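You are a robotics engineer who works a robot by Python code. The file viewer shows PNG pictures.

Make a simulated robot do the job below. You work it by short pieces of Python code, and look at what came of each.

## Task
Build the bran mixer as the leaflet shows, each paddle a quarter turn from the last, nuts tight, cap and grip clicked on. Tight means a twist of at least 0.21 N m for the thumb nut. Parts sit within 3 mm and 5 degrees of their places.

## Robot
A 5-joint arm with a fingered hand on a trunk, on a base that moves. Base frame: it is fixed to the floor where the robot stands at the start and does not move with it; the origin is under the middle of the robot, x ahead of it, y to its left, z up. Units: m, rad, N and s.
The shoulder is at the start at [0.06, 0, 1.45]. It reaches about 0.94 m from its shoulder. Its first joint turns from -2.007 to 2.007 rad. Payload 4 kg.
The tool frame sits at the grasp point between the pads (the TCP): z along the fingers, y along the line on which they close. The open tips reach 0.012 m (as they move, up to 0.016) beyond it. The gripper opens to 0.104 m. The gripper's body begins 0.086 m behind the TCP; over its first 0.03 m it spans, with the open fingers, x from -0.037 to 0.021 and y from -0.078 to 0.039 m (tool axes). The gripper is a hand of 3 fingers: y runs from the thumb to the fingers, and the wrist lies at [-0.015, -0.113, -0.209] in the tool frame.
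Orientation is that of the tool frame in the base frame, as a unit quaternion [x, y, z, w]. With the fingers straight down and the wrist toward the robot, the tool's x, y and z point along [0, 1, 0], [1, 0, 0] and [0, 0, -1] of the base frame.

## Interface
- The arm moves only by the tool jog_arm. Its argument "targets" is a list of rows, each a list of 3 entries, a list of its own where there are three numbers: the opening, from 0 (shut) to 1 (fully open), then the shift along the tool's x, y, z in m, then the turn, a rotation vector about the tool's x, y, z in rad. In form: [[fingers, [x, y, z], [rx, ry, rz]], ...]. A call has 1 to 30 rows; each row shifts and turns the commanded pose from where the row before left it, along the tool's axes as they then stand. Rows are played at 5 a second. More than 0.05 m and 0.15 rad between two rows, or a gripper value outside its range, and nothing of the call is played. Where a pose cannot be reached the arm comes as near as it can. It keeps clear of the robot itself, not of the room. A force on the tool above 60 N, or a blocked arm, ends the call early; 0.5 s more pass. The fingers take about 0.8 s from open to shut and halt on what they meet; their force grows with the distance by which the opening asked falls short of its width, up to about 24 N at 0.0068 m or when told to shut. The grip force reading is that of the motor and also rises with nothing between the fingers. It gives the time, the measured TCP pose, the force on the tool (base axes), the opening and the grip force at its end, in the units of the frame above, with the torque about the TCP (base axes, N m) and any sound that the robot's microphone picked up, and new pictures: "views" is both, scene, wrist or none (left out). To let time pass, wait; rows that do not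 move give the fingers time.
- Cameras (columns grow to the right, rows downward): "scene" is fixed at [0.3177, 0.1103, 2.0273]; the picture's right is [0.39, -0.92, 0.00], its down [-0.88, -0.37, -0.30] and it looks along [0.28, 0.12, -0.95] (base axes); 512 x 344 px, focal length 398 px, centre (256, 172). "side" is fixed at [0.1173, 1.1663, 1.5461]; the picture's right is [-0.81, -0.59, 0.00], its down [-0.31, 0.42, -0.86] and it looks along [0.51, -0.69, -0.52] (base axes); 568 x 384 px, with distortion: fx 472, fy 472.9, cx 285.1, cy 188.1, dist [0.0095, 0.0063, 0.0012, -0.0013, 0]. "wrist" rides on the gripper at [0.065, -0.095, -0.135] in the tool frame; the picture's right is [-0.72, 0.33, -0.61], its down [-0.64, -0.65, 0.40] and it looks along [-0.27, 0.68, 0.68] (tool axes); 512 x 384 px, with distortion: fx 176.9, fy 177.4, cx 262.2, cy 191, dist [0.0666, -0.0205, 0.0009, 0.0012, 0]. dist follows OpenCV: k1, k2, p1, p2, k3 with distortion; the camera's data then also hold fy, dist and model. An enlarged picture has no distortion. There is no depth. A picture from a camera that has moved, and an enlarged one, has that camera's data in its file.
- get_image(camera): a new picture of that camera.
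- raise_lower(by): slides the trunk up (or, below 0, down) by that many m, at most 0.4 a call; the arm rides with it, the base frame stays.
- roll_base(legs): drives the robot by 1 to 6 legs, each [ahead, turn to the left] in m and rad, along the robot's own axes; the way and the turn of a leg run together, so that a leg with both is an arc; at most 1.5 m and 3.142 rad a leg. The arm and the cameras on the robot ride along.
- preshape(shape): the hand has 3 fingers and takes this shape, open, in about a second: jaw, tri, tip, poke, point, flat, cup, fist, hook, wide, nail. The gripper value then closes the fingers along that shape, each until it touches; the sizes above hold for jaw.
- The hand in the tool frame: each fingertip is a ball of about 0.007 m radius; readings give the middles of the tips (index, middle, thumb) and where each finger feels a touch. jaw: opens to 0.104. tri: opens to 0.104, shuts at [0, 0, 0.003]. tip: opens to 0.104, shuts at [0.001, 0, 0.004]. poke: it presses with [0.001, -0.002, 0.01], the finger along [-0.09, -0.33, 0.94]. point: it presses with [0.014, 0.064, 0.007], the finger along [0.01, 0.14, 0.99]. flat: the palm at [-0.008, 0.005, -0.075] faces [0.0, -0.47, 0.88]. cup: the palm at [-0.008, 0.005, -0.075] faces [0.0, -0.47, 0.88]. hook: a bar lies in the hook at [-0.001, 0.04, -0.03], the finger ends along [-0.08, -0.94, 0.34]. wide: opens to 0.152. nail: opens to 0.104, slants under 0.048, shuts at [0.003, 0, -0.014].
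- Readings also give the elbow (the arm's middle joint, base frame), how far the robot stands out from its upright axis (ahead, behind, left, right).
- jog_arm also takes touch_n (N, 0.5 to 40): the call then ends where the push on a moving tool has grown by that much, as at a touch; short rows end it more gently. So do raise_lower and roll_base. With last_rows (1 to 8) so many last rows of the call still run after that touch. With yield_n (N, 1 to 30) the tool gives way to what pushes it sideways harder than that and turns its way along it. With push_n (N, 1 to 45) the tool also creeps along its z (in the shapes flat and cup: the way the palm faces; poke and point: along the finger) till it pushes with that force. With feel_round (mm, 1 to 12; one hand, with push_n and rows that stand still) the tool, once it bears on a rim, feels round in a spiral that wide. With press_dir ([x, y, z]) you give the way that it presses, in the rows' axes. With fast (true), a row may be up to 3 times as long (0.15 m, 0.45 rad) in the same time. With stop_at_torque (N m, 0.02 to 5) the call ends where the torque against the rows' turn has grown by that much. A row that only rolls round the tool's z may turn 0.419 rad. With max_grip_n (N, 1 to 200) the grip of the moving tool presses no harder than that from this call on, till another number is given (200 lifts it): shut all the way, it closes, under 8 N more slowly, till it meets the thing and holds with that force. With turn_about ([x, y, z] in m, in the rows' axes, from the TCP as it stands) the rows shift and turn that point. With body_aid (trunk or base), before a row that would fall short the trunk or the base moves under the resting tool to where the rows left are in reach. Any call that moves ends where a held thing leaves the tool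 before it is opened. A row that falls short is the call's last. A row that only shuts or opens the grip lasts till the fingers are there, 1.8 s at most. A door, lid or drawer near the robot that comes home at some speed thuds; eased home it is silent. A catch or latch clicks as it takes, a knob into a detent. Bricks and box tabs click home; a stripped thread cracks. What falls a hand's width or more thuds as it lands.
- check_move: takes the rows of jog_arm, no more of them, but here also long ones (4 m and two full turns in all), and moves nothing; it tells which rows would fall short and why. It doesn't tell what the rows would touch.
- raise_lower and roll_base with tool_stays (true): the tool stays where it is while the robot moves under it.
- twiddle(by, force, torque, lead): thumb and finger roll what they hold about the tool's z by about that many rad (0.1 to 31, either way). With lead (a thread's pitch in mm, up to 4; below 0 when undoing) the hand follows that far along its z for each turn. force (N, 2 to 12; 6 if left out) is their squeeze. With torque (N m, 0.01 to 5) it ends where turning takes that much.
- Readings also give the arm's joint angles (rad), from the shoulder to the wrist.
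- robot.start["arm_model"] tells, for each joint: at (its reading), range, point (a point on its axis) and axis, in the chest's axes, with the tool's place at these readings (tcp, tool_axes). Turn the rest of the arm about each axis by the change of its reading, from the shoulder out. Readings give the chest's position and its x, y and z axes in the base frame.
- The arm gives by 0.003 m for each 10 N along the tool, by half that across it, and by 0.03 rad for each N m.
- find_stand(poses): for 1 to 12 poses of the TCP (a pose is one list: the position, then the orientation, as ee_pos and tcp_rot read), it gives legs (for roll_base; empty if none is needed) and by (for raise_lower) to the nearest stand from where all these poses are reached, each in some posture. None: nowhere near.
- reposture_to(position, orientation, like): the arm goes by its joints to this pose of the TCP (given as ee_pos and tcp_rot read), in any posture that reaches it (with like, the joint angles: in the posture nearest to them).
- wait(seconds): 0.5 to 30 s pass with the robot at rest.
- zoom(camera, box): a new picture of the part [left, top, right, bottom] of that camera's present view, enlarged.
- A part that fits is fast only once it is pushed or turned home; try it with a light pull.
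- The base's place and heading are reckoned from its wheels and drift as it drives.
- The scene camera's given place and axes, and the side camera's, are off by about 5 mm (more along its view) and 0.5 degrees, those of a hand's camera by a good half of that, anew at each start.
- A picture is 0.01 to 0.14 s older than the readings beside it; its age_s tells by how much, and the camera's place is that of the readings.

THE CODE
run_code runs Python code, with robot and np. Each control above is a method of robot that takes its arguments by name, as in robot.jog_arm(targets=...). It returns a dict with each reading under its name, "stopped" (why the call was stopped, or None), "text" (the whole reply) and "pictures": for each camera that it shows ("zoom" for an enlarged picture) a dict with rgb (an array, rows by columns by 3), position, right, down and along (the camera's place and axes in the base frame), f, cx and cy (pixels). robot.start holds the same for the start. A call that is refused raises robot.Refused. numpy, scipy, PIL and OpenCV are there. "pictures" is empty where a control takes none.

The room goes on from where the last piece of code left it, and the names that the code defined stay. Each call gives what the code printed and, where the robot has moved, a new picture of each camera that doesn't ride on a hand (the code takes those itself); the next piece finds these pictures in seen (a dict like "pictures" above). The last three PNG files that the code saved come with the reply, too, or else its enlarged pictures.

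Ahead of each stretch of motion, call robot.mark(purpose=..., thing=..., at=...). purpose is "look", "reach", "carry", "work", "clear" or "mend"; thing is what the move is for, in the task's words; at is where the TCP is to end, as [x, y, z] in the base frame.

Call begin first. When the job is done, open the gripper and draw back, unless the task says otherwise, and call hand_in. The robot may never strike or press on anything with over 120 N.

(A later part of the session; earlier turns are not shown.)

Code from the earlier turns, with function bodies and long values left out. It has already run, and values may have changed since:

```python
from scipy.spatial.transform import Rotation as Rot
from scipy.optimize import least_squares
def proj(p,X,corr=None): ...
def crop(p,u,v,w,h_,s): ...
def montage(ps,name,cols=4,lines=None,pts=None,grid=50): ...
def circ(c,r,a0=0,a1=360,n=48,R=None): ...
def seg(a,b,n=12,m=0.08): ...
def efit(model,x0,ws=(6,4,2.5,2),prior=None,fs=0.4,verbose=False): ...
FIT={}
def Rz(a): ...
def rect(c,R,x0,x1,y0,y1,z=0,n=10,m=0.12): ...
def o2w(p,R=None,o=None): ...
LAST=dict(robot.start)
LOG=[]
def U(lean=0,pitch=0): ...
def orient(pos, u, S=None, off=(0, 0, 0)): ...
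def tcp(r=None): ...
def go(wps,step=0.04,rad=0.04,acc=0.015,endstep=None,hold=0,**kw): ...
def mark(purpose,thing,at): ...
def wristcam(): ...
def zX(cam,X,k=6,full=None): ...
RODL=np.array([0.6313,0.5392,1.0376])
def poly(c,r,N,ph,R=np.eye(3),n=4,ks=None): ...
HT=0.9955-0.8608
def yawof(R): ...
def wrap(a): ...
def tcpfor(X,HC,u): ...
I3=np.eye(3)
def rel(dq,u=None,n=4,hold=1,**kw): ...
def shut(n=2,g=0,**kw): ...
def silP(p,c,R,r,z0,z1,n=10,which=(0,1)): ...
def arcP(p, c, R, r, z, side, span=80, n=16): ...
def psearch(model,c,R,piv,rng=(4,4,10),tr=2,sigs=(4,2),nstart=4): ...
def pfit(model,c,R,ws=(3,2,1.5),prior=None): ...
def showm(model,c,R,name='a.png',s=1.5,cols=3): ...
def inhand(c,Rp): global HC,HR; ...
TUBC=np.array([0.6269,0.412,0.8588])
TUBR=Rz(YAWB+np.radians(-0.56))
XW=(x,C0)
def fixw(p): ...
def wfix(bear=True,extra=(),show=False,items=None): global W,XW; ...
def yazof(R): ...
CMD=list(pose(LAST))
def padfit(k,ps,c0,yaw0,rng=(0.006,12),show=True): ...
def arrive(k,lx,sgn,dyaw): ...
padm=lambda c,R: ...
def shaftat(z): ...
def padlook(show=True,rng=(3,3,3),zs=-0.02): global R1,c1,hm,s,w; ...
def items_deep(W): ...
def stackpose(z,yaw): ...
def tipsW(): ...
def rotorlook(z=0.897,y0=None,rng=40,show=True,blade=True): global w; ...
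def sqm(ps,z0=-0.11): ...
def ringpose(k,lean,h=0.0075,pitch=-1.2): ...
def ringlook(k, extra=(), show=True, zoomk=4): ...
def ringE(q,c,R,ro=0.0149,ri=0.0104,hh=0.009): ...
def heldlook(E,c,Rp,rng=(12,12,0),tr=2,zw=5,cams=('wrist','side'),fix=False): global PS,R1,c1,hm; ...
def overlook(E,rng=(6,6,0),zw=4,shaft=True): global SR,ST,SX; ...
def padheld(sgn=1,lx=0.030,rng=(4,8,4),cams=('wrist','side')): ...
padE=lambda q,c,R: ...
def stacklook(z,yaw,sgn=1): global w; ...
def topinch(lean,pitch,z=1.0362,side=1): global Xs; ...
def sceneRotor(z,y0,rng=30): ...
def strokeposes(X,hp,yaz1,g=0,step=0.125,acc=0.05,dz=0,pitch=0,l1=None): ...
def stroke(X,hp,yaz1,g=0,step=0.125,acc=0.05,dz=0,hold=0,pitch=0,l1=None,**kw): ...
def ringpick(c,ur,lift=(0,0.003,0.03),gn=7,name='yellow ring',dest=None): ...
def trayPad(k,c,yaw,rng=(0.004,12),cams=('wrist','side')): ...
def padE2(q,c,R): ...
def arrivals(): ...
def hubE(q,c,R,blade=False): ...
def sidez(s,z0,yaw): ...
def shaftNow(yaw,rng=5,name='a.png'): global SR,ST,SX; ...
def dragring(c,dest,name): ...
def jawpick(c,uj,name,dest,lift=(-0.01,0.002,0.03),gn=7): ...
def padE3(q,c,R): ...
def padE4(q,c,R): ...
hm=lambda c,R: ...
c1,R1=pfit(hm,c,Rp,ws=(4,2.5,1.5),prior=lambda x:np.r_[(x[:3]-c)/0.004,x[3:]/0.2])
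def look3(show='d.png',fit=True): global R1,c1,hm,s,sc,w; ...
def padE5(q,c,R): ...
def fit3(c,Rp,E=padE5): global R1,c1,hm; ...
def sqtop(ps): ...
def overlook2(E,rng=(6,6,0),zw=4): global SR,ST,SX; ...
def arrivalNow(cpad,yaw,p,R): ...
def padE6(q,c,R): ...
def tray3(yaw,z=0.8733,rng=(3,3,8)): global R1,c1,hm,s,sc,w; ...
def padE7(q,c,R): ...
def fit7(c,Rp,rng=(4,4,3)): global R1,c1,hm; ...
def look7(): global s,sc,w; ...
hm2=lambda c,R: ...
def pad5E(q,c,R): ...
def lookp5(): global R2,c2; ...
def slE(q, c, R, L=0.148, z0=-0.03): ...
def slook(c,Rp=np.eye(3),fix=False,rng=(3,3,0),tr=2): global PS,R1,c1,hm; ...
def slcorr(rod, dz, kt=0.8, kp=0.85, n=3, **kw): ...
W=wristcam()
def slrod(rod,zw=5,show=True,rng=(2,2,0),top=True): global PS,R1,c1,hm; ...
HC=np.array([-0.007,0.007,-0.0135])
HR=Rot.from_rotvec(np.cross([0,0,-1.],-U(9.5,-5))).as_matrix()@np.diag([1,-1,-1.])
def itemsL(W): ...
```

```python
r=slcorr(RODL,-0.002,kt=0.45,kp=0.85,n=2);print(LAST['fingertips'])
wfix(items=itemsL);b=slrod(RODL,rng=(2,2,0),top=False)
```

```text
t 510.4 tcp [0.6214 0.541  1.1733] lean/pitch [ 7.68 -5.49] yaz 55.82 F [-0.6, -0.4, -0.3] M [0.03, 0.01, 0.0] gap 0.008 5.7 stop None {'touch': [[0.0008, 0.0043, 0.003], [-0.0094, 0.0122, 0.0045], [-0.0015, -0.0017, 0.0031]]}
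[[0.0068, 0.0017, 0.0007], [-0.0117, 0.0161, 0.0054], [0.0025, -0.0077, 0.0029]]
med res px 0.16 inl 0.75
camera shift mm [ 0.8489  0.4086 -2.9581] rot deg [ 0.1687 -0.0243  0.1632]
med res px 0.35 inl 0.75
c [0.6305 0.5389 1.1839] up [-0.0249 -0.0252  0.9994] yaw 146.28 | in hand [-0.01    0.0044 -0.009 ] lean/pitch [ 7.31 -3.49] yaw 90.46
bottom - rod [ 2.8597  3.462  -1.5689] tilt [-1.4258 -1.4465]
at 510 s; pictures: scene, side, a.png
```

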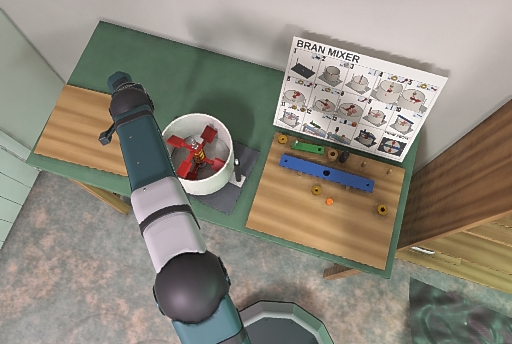

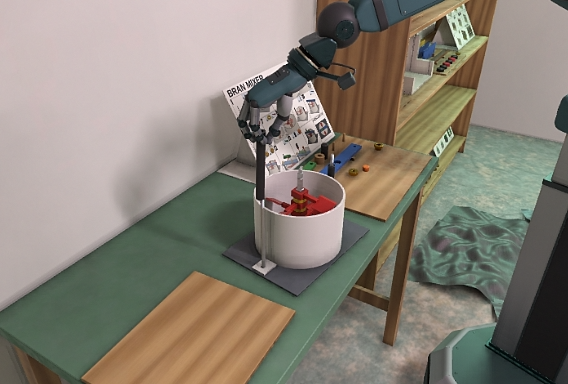

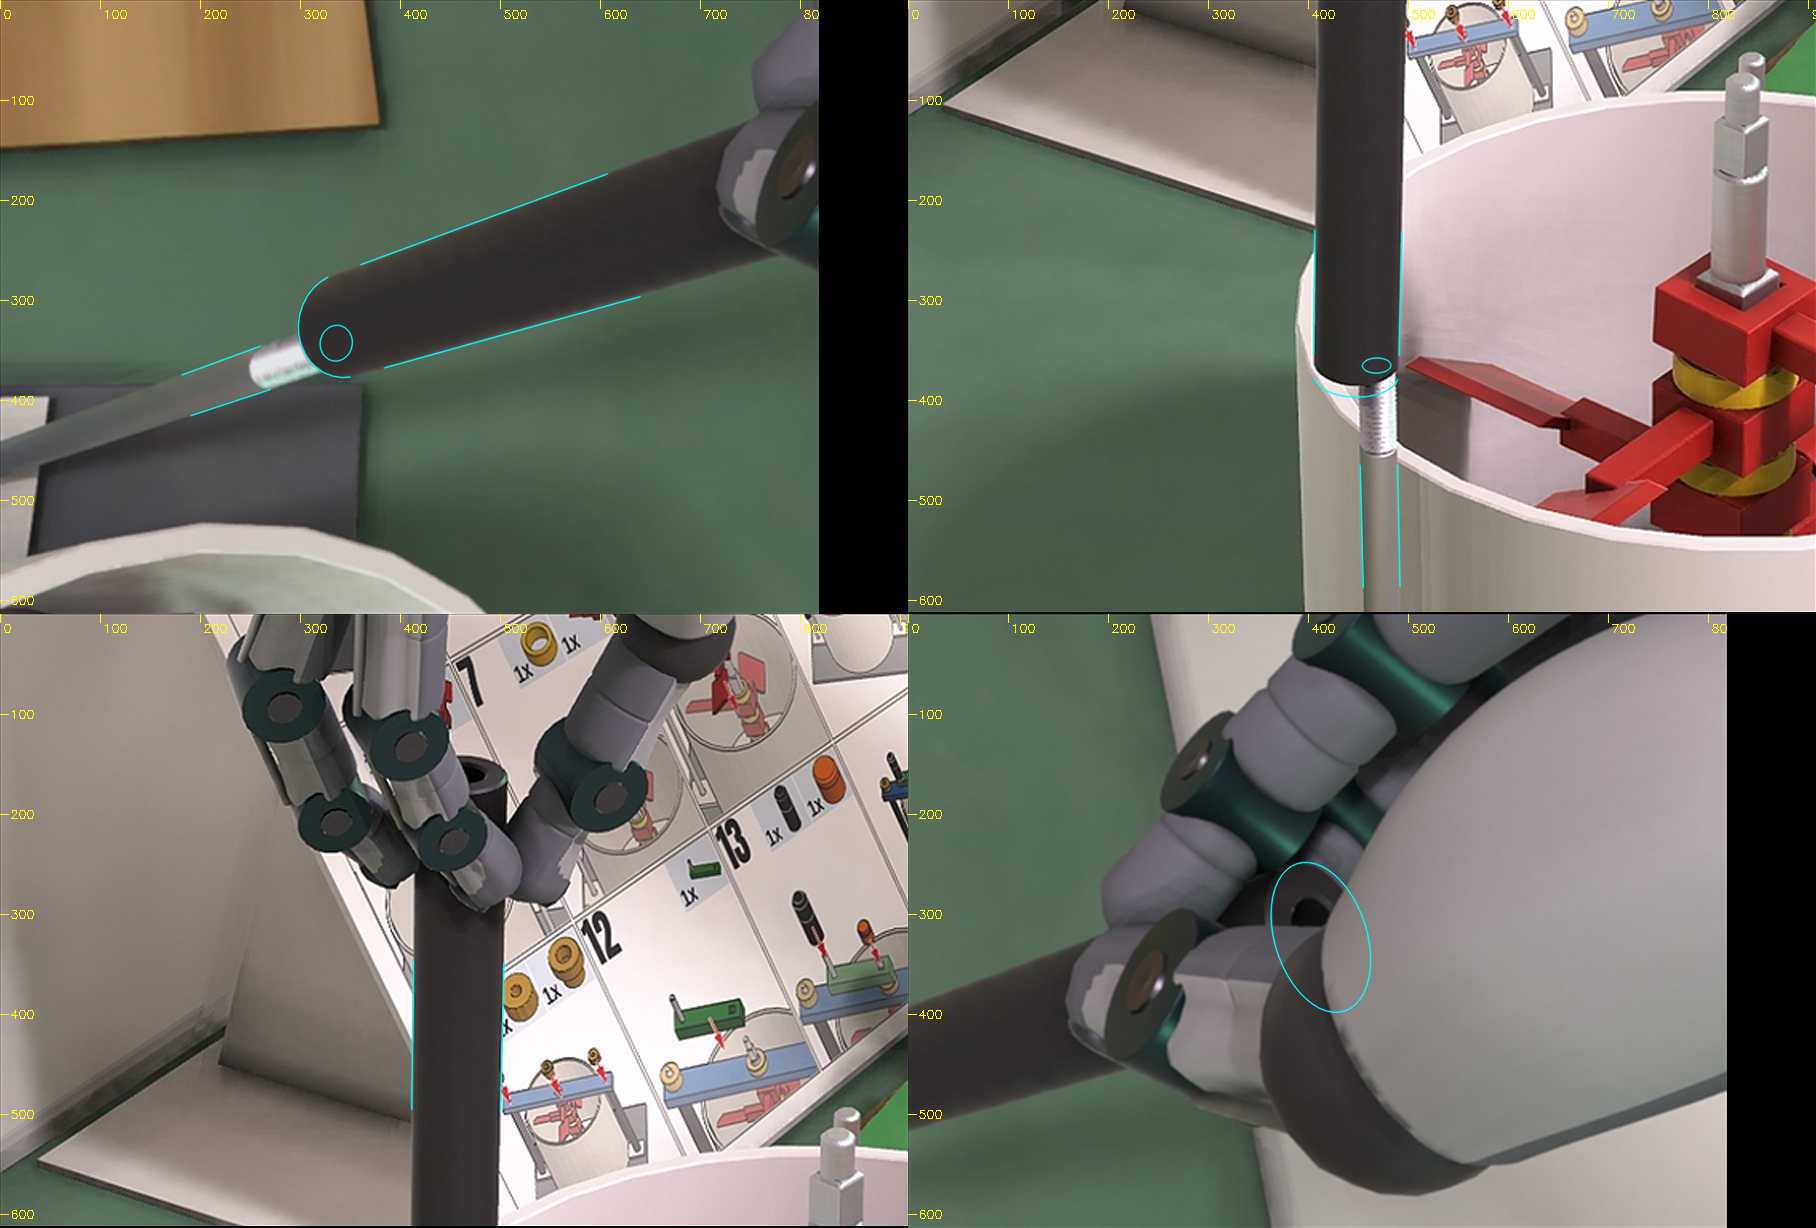

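```python
HC=HC+[-0.0005,0,-0.003]
b=slrod(RODL,rng=(1,1,0),top=False)
for L in LOG[-22:]:print(L['t'],L['finger_gap'],L['finger_force'],L['fingertips'])
```

```text
med res px 0.35 inl 0.75
c [0.6305 0.5389 1.1839] up [-0.0247 -0.0253  0.9994] yaw 146.68 | in hand [-0.0101  0.0044 -0.009 ] lean/pitch [ 7.32 -3.49] yaw 90.86
bottom - rod [ 2.8713  3.4528 -1.5681] tilt [-1.4127 -1.4488]
471.2 0.0098 5.5 [[0.006, 0.0102, 0.0041], [-0.0112, 0.0123, 0.0036], [0.0, -0.0129, 0.0027]]
472.1 0.0106 4.2 [[0.006, 0.011, 0.003], [-0.0112, 0.0123, 0.0036], [0.0007, -0.014, 0.0032]]
473.1 0.0106 4.1 [[0.006, 0.011, 0.003], [-0.0112, 0.0123, 0.0036], [0.0007, -0.014, 0.0032]]
474.1 0.0106 3.8 [[0.006, 0.011, 0.003], [-0.0112, 0.0123, 0.0036], [0.0007, -0.014, 0.0032]]
474.9 0.0106 3.6 [[0.006, 0.011, 0.003], [-0.0112, 0.0123, 0.0036], [0.0007, -0.014, 0.0032]]
476.0 0.0114 4.6 [[0.006, 0.011, 0.003], [-0.0112, 0.0123, 0.0036], [-0.0002, -0.0128, 0.0025]]
476.8 0.0106 16.8 [[0.0062, 0.0106, 0.0028], [-0.0121, 0.0125, 0.0028], [0.0003, -0.0111, 0.0029]]
477.7 0.0106 16.8 [[0.0062, 0.0106, 0.0028], [-0.0121, 0.0125, 0.0028], [0.0005, -0.0112, 0.0032]]
478.7 0.0106 17.3 [[0.0062, 0.0106, 0.0028], [-0.0121, 0.0125, 0.0028], [0.0005, -0.0112, 0.0032]]
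480.0 0.0106 16.8 [[0.0062, 0.0106, 0.0028], [-0.0121, 0.0125, 0.0028], [0.0005, -0.0112, 0.0032]]
486.1 0.0107 16.9 [[0.0062, 0.0106, 0.0028], [-0.0121, 0.0125, 0.0028], [0.0005, -0.0112, 0.0032]]
489.9 0.0091 24.1 [[0.0062, 0.0106, 0.0028], [-0.0116, 0.0104, 0.0044], [-0.0011, -0.0111, 0.002]]
491.0 0.0252 0.0 [[0.0067, 0.0189, 0.0047], [-0.0113, 0.019, 0.0035], [0.0, -0.0199, 0.0032]]
495.3 0.0408 0.0 [[0.0061, 0.0267, 0.0039], [-0.0104, 0.0271, 0.0042], [-0.0013, -0.0283, 0.0029]]
497.0 0.0318 0.0 [[0.0056, 0.0218, 0.0039], [-0.0107, 0.0223, 0.0039], [-0.001, -0.023, 0.0033]]
498.2 0.0225 0.0 [[0.0058, 0.0171, 0.0039], [-0.0109, 0.0176, 0.004], [0.0001, -0.018, 0.0026]]
499.5 0.0093 16.7 [[0.0065, 0.0103, 0.0034], [-0.0121, 0.0113, 0.0037], [0.0002, -0.0108, 0.0029]]
500.9 0.0089 16.3 [[0.0044, 0.0109, 0.0044], [-0.0121, 0.0113, 0.0037], [0.0002, -0.0108, 0.0029]]
507.0 0.008 17.4 [[0.0047, -0.0006, -0.0013], [-0.0105, 0.0171, 0.0064], [0.0011, -0.0057, 0.0003]]
508.6 0.0089 5.8 [[0.0068, 0.0017, 0.0007], [-0.0123, 0.0167, 0.0045], [0.0011, -0.0069, 0.0017]]
509.5 0.0089 5.6 [[0.0068, 0.0017, 0.0007], [-0.0123, 0.0167, 0.0045], [0.0006, -0.0081, 0.0025]]
510.4 0.008 5.7 [[0.0068, 0.0017, 0.0007], [-0.0117, 0.0161, 0.0054], [0.0025, -0.0077, 0.0029]]
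at 510 s; pictures: a.png
```

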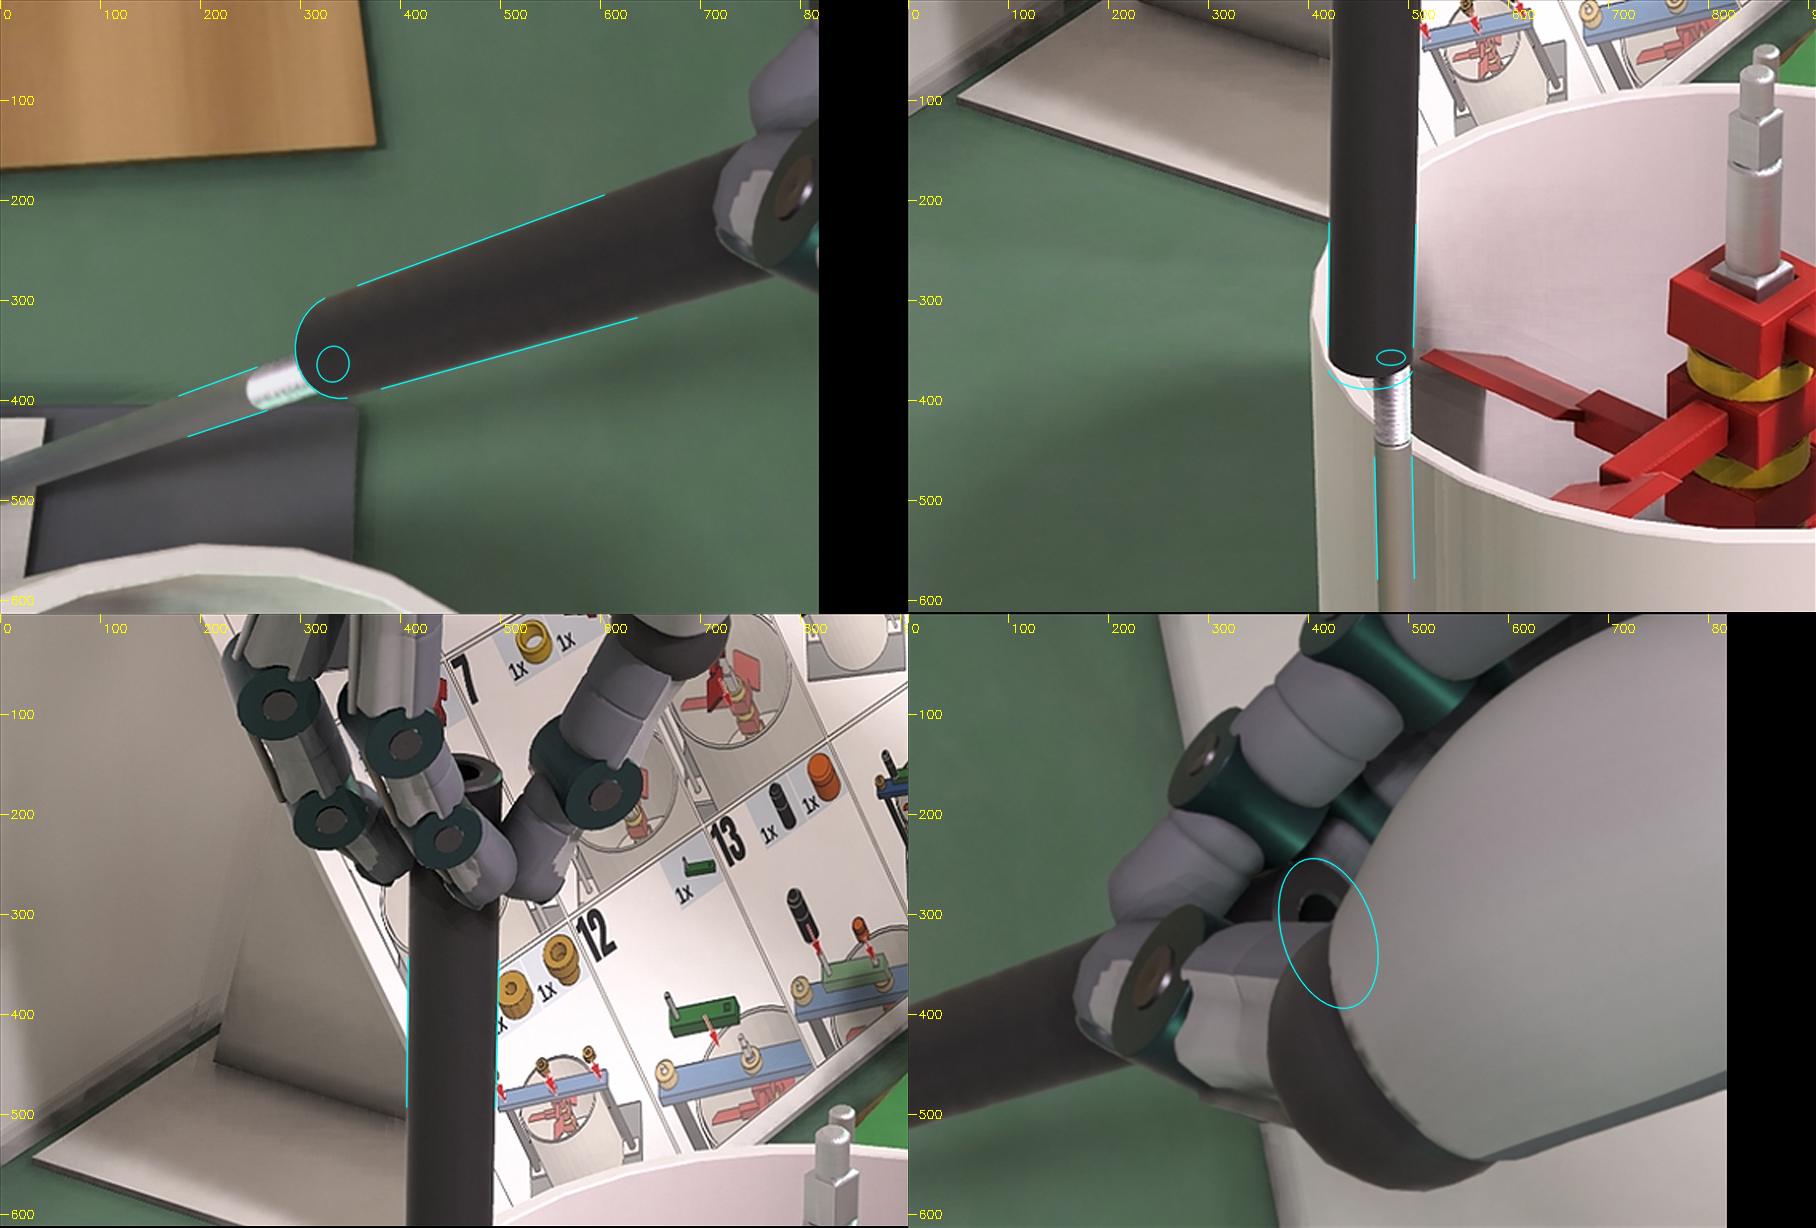

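```python
def slrod(rod,zw=5,show=True,rng=(2,2,0),top=False):
    global c1,R1,hm,PS
    p,R=tcp();x,C0=XW;Q=Rot.from_rotvec(x[3:]).as_matrix();c=Q@(p+R@HC-C0)+C0+x[:3];Rp=Q@R@HR;c[2]=(p+R@HC)[2];b=c-0.148*Rp[:,2]
    PS=[fixw(zX('wrist',b+[0,0,0.01],zw,W)),zX('side',b+[0,0,0.015],6),zX('side',c-[0,0,0.03],6)]
    def hm(c,R):
        return [(PS[0],Q) for Q in silP(PS[0],c,R,0.009,-0.06,-0.14,16)]+[(PS[1],Q) for Q in silP(PS[1],c,R,0.009,-0.11,-0.146,12)+[arcP(PS[1],c,R,0.009,-0.148,1,80)]*2]+[(PS[2],Q) for Q in silP(PS[2],c,R,0.009,-0.035,-0.075,14)]
    c1,R1=psearch(hm,c,Rp,c,rng=rng,tr=3,nstart=3);c1,R1=pfit(hm,c1,R1,prior=lambda x:np.r_[(x[:3]-c)/0.004,x[3:]/0.1])
    hm2=lambda c,R:[(q,Q) for q,Q in hm(c,R) if q is not PS[2]]+[(q,Q) for q in PS[:2] for Q in silP(q,rod,np.eye(3),0.004,-0.022,-0.06)+[circ(rod,0.003)]]
    if show:showm(hm2,c1,R1,s=1.6,cols=2)
    inhand(c1,R1);b=c1-0.148*R1[:,2];print('bottom - rod',(b-rod)*1000,'tilt',np.degrees(R1[:2,2]));return b
HC=HC+[0,0,-0.003]
b=slrod(RODL,rng=(1,1,0))
```

```text
med res px 0.25 inl 0.8
c [0.6303 0.539  1.1867] up [-0.0266 -0.0231  0.9994] yaw 146.93 | in hand [-0.0102  0.0046 -0.0118] lean/pitch [ 7.16 -3.54] yaw 91.1
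bottom - rod [2.9193 3.2416 1.2322] tilt [-1.5232 -1.3236]
at 510 s; pictures: a.png
```

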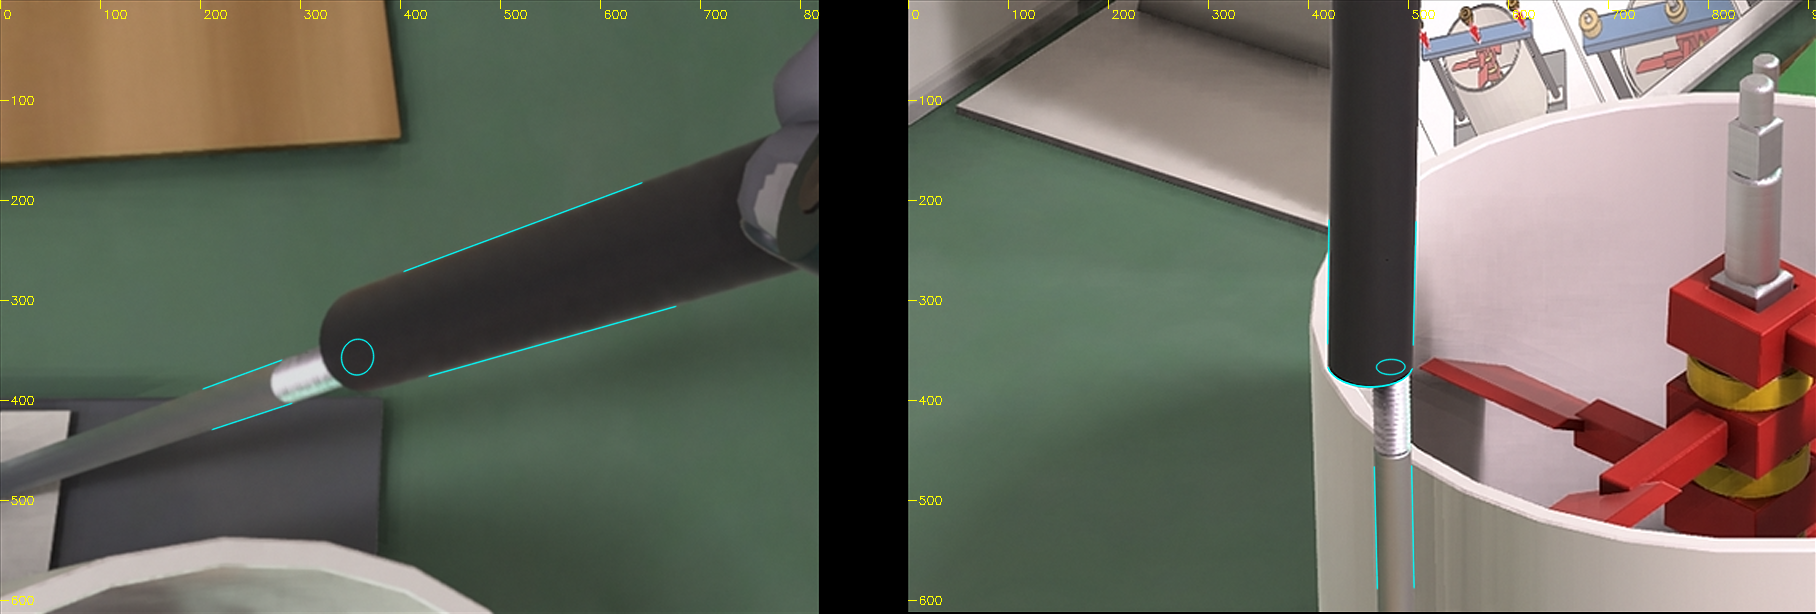

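```python
r=slcorr(RODL,0.0,kt=0.7,kp=0.85,n=2);print(LAST['fingertips'])
wfix(items=itemsL);b=slrod(RODL,rng=(3,3,0))
d=RODL-b
if np.linalg.norm(d[:2])<0.0013:
    r=rel([0.5*d[0],0.5*d[1],-0.012],n=5,hold=0,touch_n=2.2);print(LAST['fingertips'])
    wfix(items=itemsL);b=slrod(RODL,rng=(3,3,0))
```

```text
t 511.2 tcp [0.622  0.5402 1.1734] lean/pitch [ 7.22 -3.82] yaz 55.37 F [-1.1, 0.9, -0.5] M [-0.02, -0.03, 0.02] gap 0.008 6.0 stop None {'touch': [[0.0012, 0.0042, 0.0029], [-0.0087, 0.0116, 0.0056], [-0.0009, -0.0031, 0.0027]]}
[[0.0068, 0.0017, 0.0007], [-0.0117, 0.0161, 0.0054], [0.0025, -0.0077, 0.0029]]
med res px 0.14 inl 0.75
camera shift mm [ 0.6142  0.4945 -1.7421] rot deg [ 0.0974 -0.0002  0.1872]
med res px 0.22 inl 0.84
c [0.6309 0.5385 1.1871] up [0.0022 0.0013 1.    ] yaw 146.82 | in hand [-0.0099  0.0046 -0.0123] lean/pitch [ 7.28 -3.95] yaw 91.45
bottom - rod [-0.7079 -0.8531  1.4997] tilt [0.1285 0.0751]
t 512.3 tcp [0.6212 0.5413 1.1617] lean/pitch [ 7.26 -3.7 ] yaz 55.47 F [0.1, 0.1, -0.3] M [0.02, 0.01, 0.02] gap 0.0081 5.4 stop None {'touch': [[0.0006, 0.0039, 0.0027], [-0.0089, 0.0126, 0.0052], [-0.0014, -0.0015, 0.0032]]}
[[0.0068, 0.0017, 0.0007], [-0.0117, 0.0161, 0.0054], [0.0025, -0.0077, 0.0029]]
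med res px 0.15 inl 0.78
camera shift mm [ 0.2353 -0.0959 -0.0355] rot deg [ 0.0772 -0.0627  0.0968]
med res px 0.25 inl 0.8
c [0.6312 0.5389 1.175 ] up [0.0022 0.0021 1.    ] yaw 147.03 | in hand [-0.0111  0.0046 -0.0117] lean/pitch [ 7.29 -3.87] yaw 91.56
bottom - rod [ -0.4592  -0.5632 -10.6287] tilt [0.1249 0.1209]
at 512 s; pictures: scene, side, a.png
```

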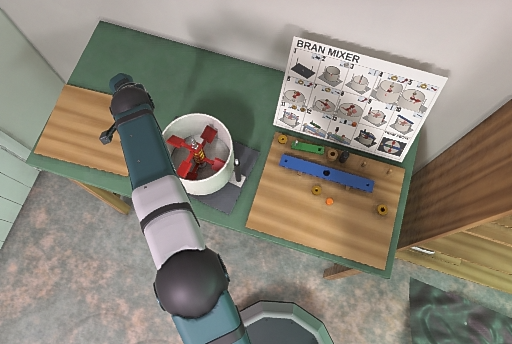

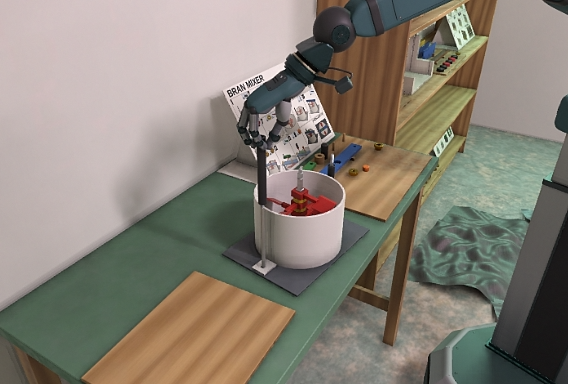

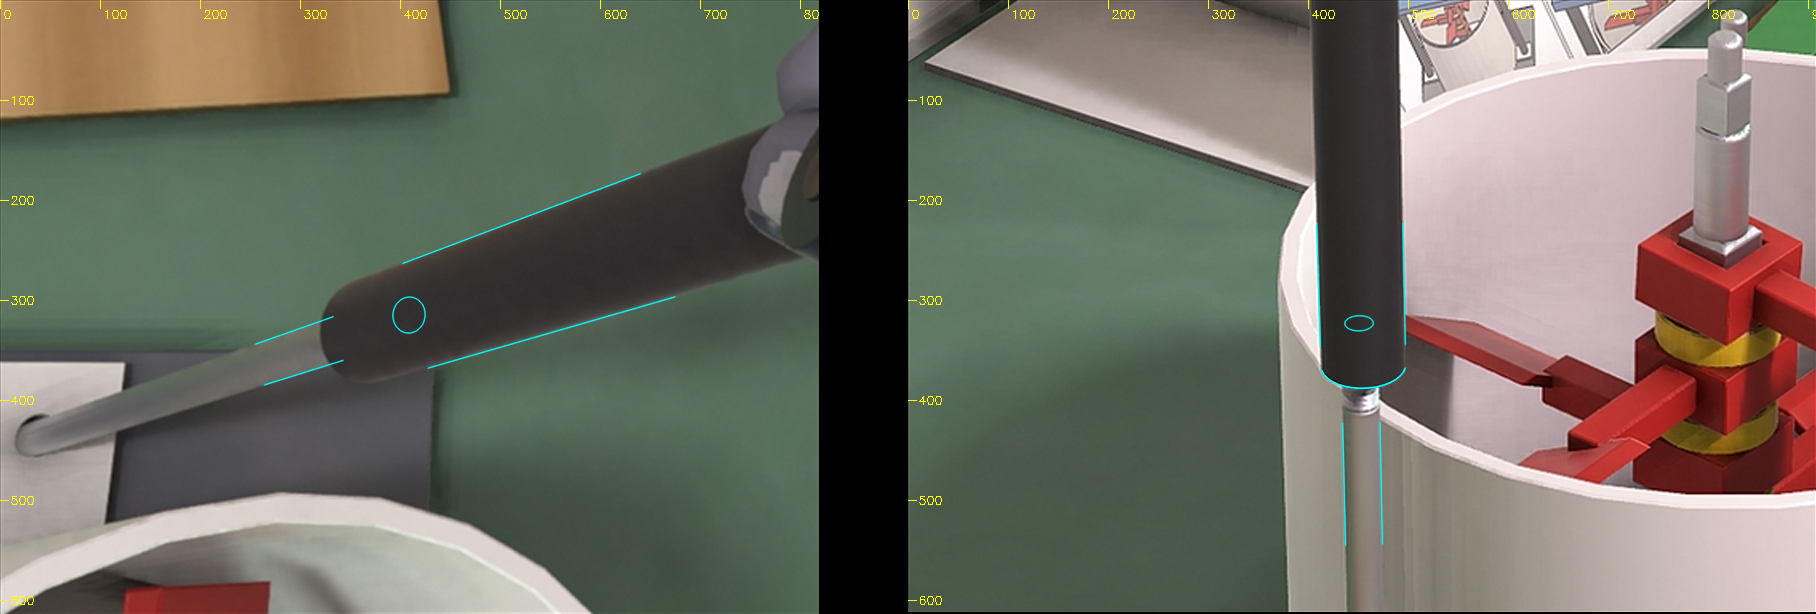

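```python
r=rel([0.0003,0.0002,-0.172],n=29,hold=0,touch_n=3.5);print(LAST['fingertips'])
s=zX('side',RODL-[0,0,0.09],3.2);W=wristcam();w=zX('wrist',RODL-[0,0,0.12],3,W)
cL=np.array([RODL[0],RODL[1],1.0068])
montage([crop(s,284,192,568,384,1.6),crop(w,256,192,512,384,1.6)],'a.png',cols=2,lines={0:[circ(cL,0.009),arcP(s,cL,I3,0.009,-0.148,1,80)],1:[arcP(w,cL,I3,0.009,-0.148,1,80)]},grid=0)
```

```text
t 520.8 tcp [0.62   0.5413 0.9943] lean/pitch [ 7.22 -3.82] yaz 55.37 F [0.6, -0.3, 0.1] M [0.02, -0.01, -0.02] gap 0.0084 7.8 stop stopped in row 27: the force on the tool changed by as much as was asked; the commanded pose now lies on the row's line, as far along as the tool got {'touch': [[0.0004, 0.0026, 0.0027], [-0.01, 0.0114, 0.0039], [0.0002, -0.0018, 0.0021]]}
[[0.0068, 0.0017, 0.0007], [-0.0117, 0.0161, 0.0054], [0.003, -0.007, 0.0018]]
at 521 s; pictures: scene, side, a.png
```

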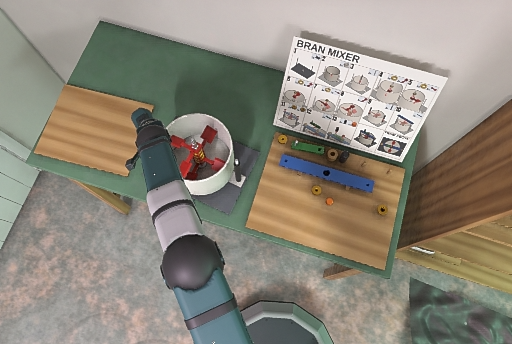

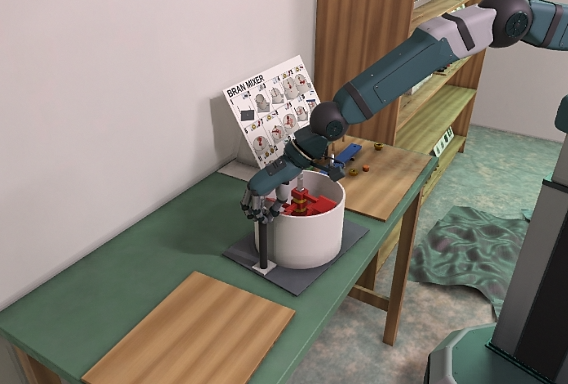

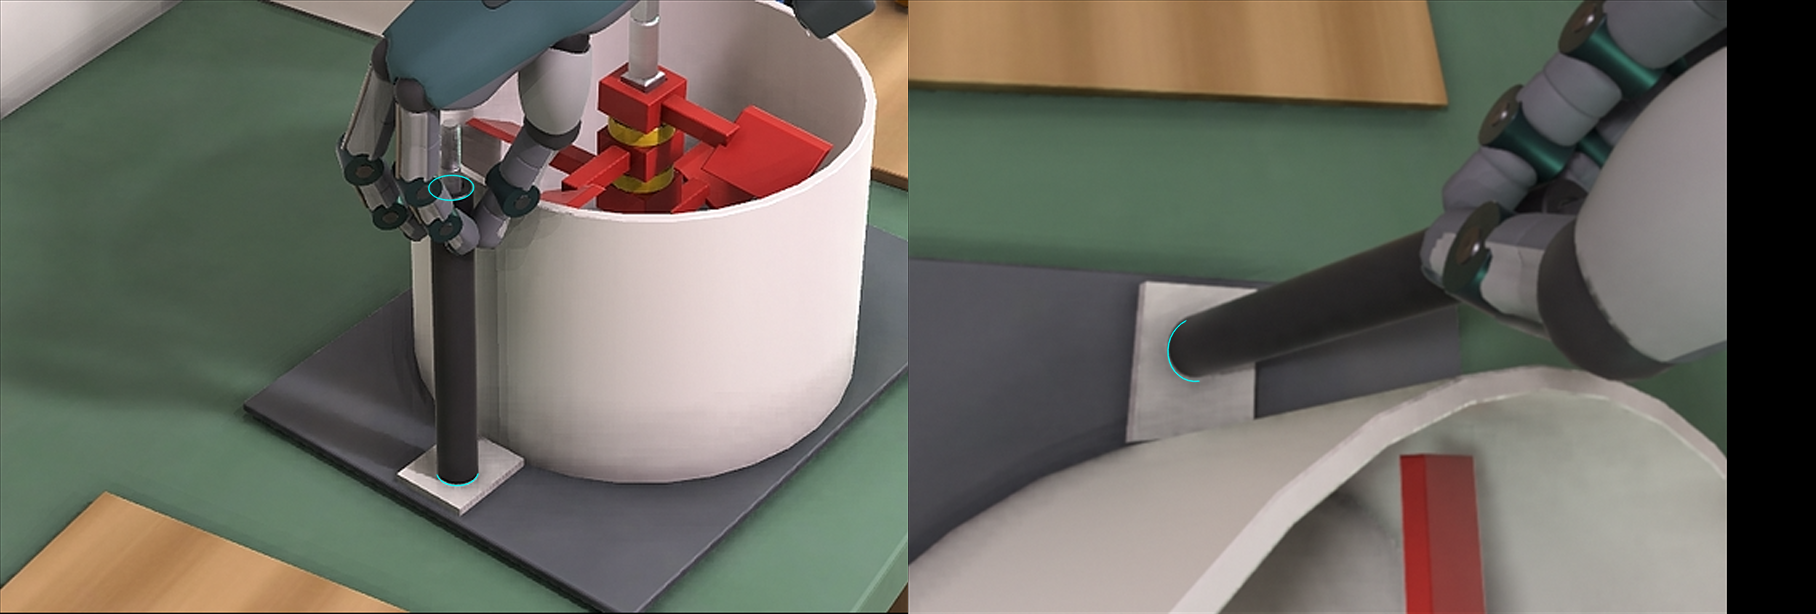

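```python
last=None
for L in LOG:
    k=[x for x in L if x.startswith('robot')]
    v=L[k[0]] if k else None
    if v is not None and (last is None or np.linalg.norm(np.array(v)-last)>0.02):print(L['t'],v,L.get('stands_out'));last=np.array(v)
for L in LOG:
    if 'roll' in L['text'] or 'stroke' in L['text']:print(L['text']);print('--')
print(list(LAST.keys()))
print({k:np.round(v,4).tolist() for k,v in FIT.items()})
```

```text
5.7 [0.1735, 0.3735, 1.381] None
24.2 [0.1286, 0.1163, 1.383] None
101.7 [0.0825, -0.0831, 1.381] None
t: 133.6
ee_pos: [0.625, 0.4098, 1.0552]
tcp_rot: [0.437, 0.9, 0.003, 0.001]
ft_force: [0.3, -0.3, 0.2]
mean force: [0.37, 0.15, 0.49]
moment: [-0.03, 0.0, 0.03]
finger_gap: 0.0001
finger_force: 4.2
shape: tip
fingertips: [[0.001, 0.0044, 0.0053], [-0.0095, -0.0043, -0.055], [0.0003, -0.0138, 0.0031]]
touch: [[0.0018, -0.0002, 0.0048], -, [0.0006, -0.0069, 0.0037]]
joint angles: [0.712, 0.908, 0.0, 1.436, 0.0, 0.147, 0.0]
elbow: [0.3245, 0.153, 1.4842]
trunk travel left (down, up): [-0.819, 0.171]
robot x, y, heading: [0.0825, -0.0829, 1.381]
stands out: [0.631, 0.286, 0.326, 0.479]
chest position: [0.0862, -0.0856, 1.3055]
chest axes: [[0.1891, 0.982, 0.0], [-0.982, 0.1891, 0.0], [0.0001, 0.0, 1.0]]
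fingers rolled: 0.0
strokes: 0
stopped: the wrist has no room to roll
--
['stopped', 'text', 't', 'ee_pos', 'tcp_rot', 'ft_force', 'moment', 'finger_gap', 'finger_force', 'shape', 'fingertips', 'touch', 'joint angles', 'elbow', "joints allow a turn about the tool's z of", 'trunk travel left (down, up)', 'robot x, y, heading', 'stands out', 'chest position', 'chest axes', 'stopped in row 27', 'pictures']
{'ring1': [0.633, -0.0541, 0.8661, 0.0148, 0.0104], 'ring2': [0.5407, 0.1739, 0.866, 0.0149, 0.0104], 'ring3': [0.7559, -0.159, 0.8662, 0.0149, 0.0104], 'ring4': [0.757, -0.155, 0.8662, 0.0149, 0.0104], 'nut1': [0.7935, 0.2071, 0.871, 0.014, 0.0043], 'nut2': [0.6787, 0.0522, 0.8712, 0.014, 0.0043], 'bush': [0.6975, -0.1487, 0.8749, 0.015, 0.0069], 'sl1': [0.8123, -0.0533, 1.0054, 0.009, 0.0045], 'sl2': [0.8199, -0.133, 1.0053, 0.0089, 0.0045], 'bear': [0.6264, 0.4112, 0.8809, 0.015, 0.0073], 'brL': [0.7277, 0.1709, 0.8775, 0.0046], 'brC': [0.7398, 0.0432, 0.8775, 0.0108], 'brR': [0.7519, -0.0845, 0.8774, 0.0046], 'P1': [0.6663, 0.2034, 0.8733, -1.5031, 0.0139, 0.0076], 'P2': [0.6088, 0.1655, 0.8733, -1.2916, 0.0139, 0.0076], 'P3': [0.6209, 0.0157, 0.8733, 2.6859, 0.0139, 0.0076], 'P4': [0.6953, -0.0288, 0.8733, -1.5082, 0.0139, 0.0076], 'P5': [0.6182, -0.1784, 0.8733, 2.0141, 0.0139, 0.0076], 'tub': [0.5973, 0.7765, 0.9956, 0.1023, 0.0983], 'tubfloor': [0.5973, 0.7765, 0.8608, -1.4397, 0.0158, 0.0049, 0.145, 0.0182], 'shaftsq': [0.803, 0.0464, 0.0943, 0.007], 'crank': [0.806, 0.0875, 0.8693, 1.7624, 0.005, 0.0129, 0.0882, 0.012], 'grip': [0.8073, 0.0113, 0.012, 0.9072, 0.0083], 'cap': [0.6622, 0.0045, 0.0099, 0.8721, 0.0085]}
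at 521 s; pictures: none, as the robot has not moved
```

```python
p0=o2w(*CMD)[0]
mark('clear','sleeve 2',(p0[0],p0[1],1.09))
r=shut(1,g=0.31)
HPB=np.array([-0.0005,0.0,0.0032])
BC=np.array([0.7398,0.0432,0.8725])
l=least_squares(lambda l:wrap(yazof(orient(BC,U(l[0],0),None,HPB))-np.radians(5.41)),[0.]).x[0];ub=U(l,0);print('lean',l)
mark('reach','bridge',(0.7398,0.0432,0.876))
q=tcpfor(BC+[0,0,0.045],HPB,ub)
r=go([(p0+[0,0,0.125],None,0.33),(np.array([0.67,0.24,1.115]),ub,0.42),(q+[-0.005,0.02,0.07],ub,0.44),(q,ub,0.44)],step=0.04,rad=0.06,acc=0.012,endstep=0.006,max_grip_n=200)
cb=ringlook('brC',show=False)
W=wristcam()
def brE(q,c,R,ends=True):
    P=lambda *v:c+R@np.array(v)
    return [circ(c,0.0108,R=R,n=28),circ(P(0.1283,0,0),0.0046,R=R,n=16),circ(P(-0.1283,0,0),0.0046,R=R,n=16)]+rect(c,R,-BL,BL,-BW,BW,n=24)
BL,BW=0.144,0.016
Rb=Rz(np.radians(95.41));cB=np.array([cb[0],cb[1],0.8775])
w=zX('wrist',cB,1.3,W);s=zX('side',cB,5);sc=zX('scene',cB,4)
montage([crop(w,256,192,512,384,1.8),crop(s,284,192,568,384,1.8),crop(sc,256,172,512,344,1.8)],'a.png',cols=2,lines={i:brE(q_,cB,Rb) for i,q_ in enumerate((w,s,sc))},grid=0)
```

```text
t 522.2 tcp [0.6202 0.5413 0.994 ] lean/pitch [ 7.22 -3.82] yaz 55.37 F [0.2, 0.0, 0.7] M [0.06, -0.04, 0.02] gap 0.0334 0.1 stop None {}
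lean 0.31553348085861493
t 527.1 tcp [0.7396 0.044  0.9195] lean/pitch [ 0.33 -0.15] yaz 5.35 F [-0.3, -0.1, -0.2] M [0.01, -0.02, -0.02] gap 0.0457 0.1 stop None {}
med res px 0.22 inl 1.0
brC seen at [0.7393 0.0429] off mm [-0.5082 -0.2453]
at 527 s; pictures: scene, side
```

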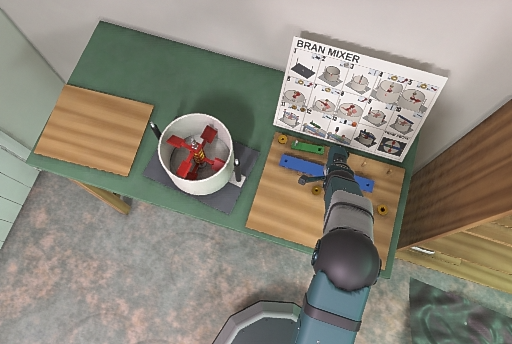

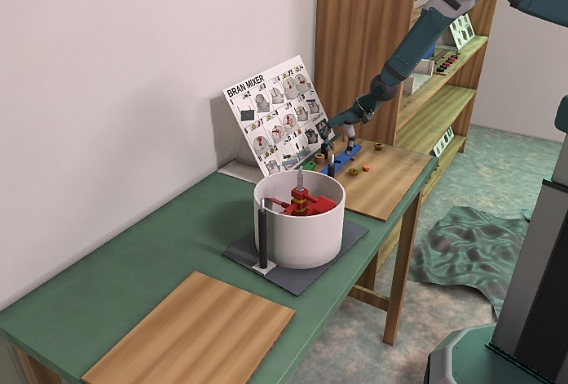

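```python
ims=[crop(w,256,192,512,384,1.6),crop(s,284,192,568,384,1.6),crop(sc,256,172,512,344,1.6)]
montage(ims,'a.png',cols=2,lines={i:brE(q_,cB,Rb) for i,q_ in enumerate((w,s,sc))},grid=0)
```

```text
at 527 s; pictures: a.png
```

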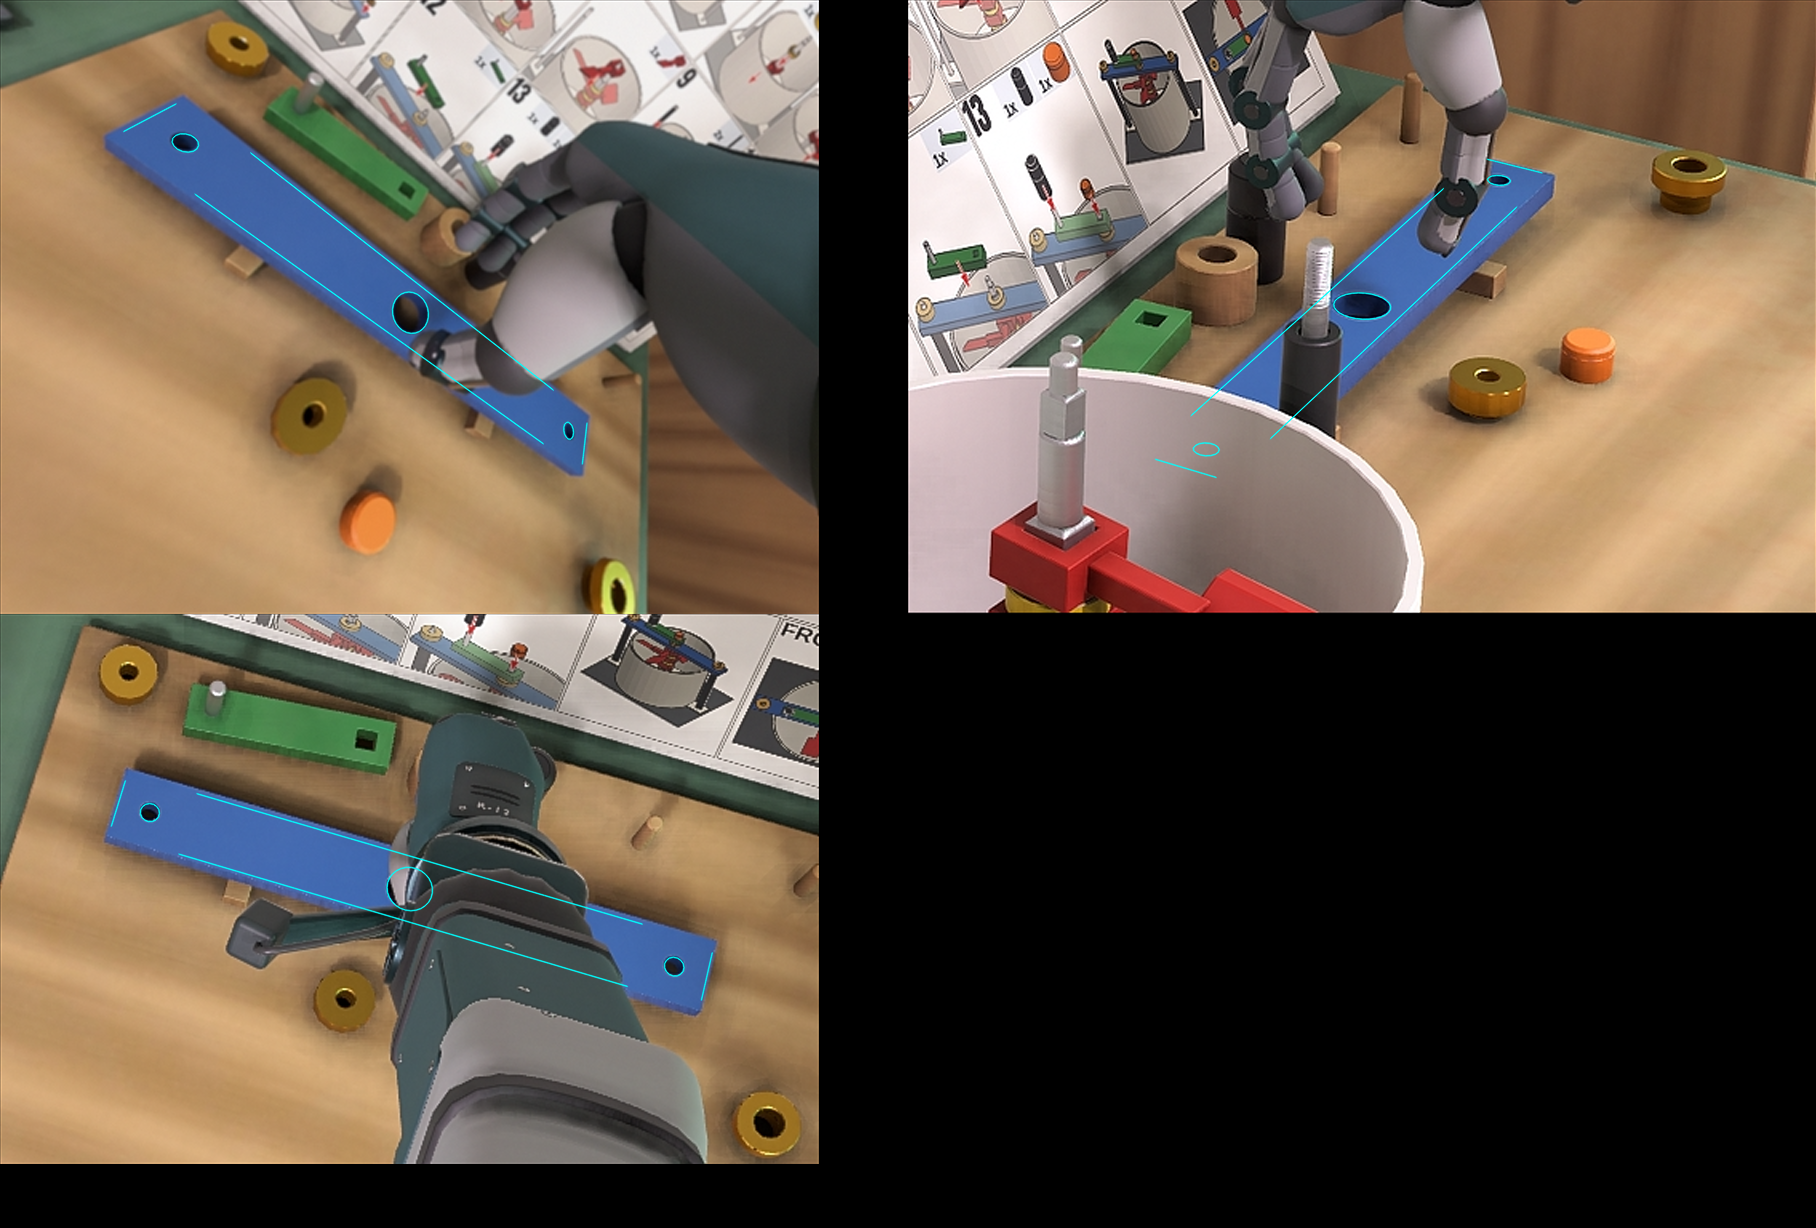

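```python
wz=[zX('wrist',cB+Rb@[x_,0,0],3.5,W) for x_ in(0.11,0.02,-0.12)]
scz=[zX('scene',cB+Rb@[x_,0,0],6) for x_ in(0.1,-0.1)];sz=zX('side',cB+Rb@[-0.08,0,0],6)
def mB(x):
    c=np.array([x[0],x[1],0.8775]);R=Rz(x[2]);L,Wd,T=x[3:6];P=lambda *v:c+R@np.array(v);o=[]
    hole=lambda s_:circ(P(s_*x[6],0,0),0.0046,n=16)
    for q in(wz[0],scz[0]):o+=[(q,hole(1)),(q,seg(P(L,-Wd,0),P(L,Wd,0),10)),(q,seg(P(0.06,-Wd,0),P(L,-Wd,0),14))]
    o+=[(scz[0],seg(P(0.08,Wd,0),P(L,Wd,0),14)),(wz[0],seg(P(0.09,Wd,-T),P(L,Wd,-T),14)),(wz[1],circ(c,0.0108,n=24))]
    for q in(wz[2],scz[1],sz):o+=[(q,hole(-1)),(q,seg(P(-L,-Wd,0),P(-L,Wd,0),10))]
    o+=[(scz[1],seg(P(-0.095,-Wd,0),P(-L,-Wd,0),10)),(sz,seg(P(-0.1,Wd,0),P(-L,Wd,0),10)),(sz,seg(P(-0.1,Wd,-T),P(-L,Wd,-T),10))]
    return o
xB=efit(mB,[cB[0],cB[1],np.radians(95.41),0.1445,0.0172,0.010,0.1283],ws=(4,3,2),verbose=True);print(xB,np.degrees(xB[2]))
showm(lambda c,R:mB(xB),cB,Rb,s=1.1)
```

```text
med res px 0.35 inl 0.74
[0.7396 0.0433 1.6661 0.1457 0.0181 0.0104 0.1285] 95.46207272993881
at 527 s; pictures: a.png
```

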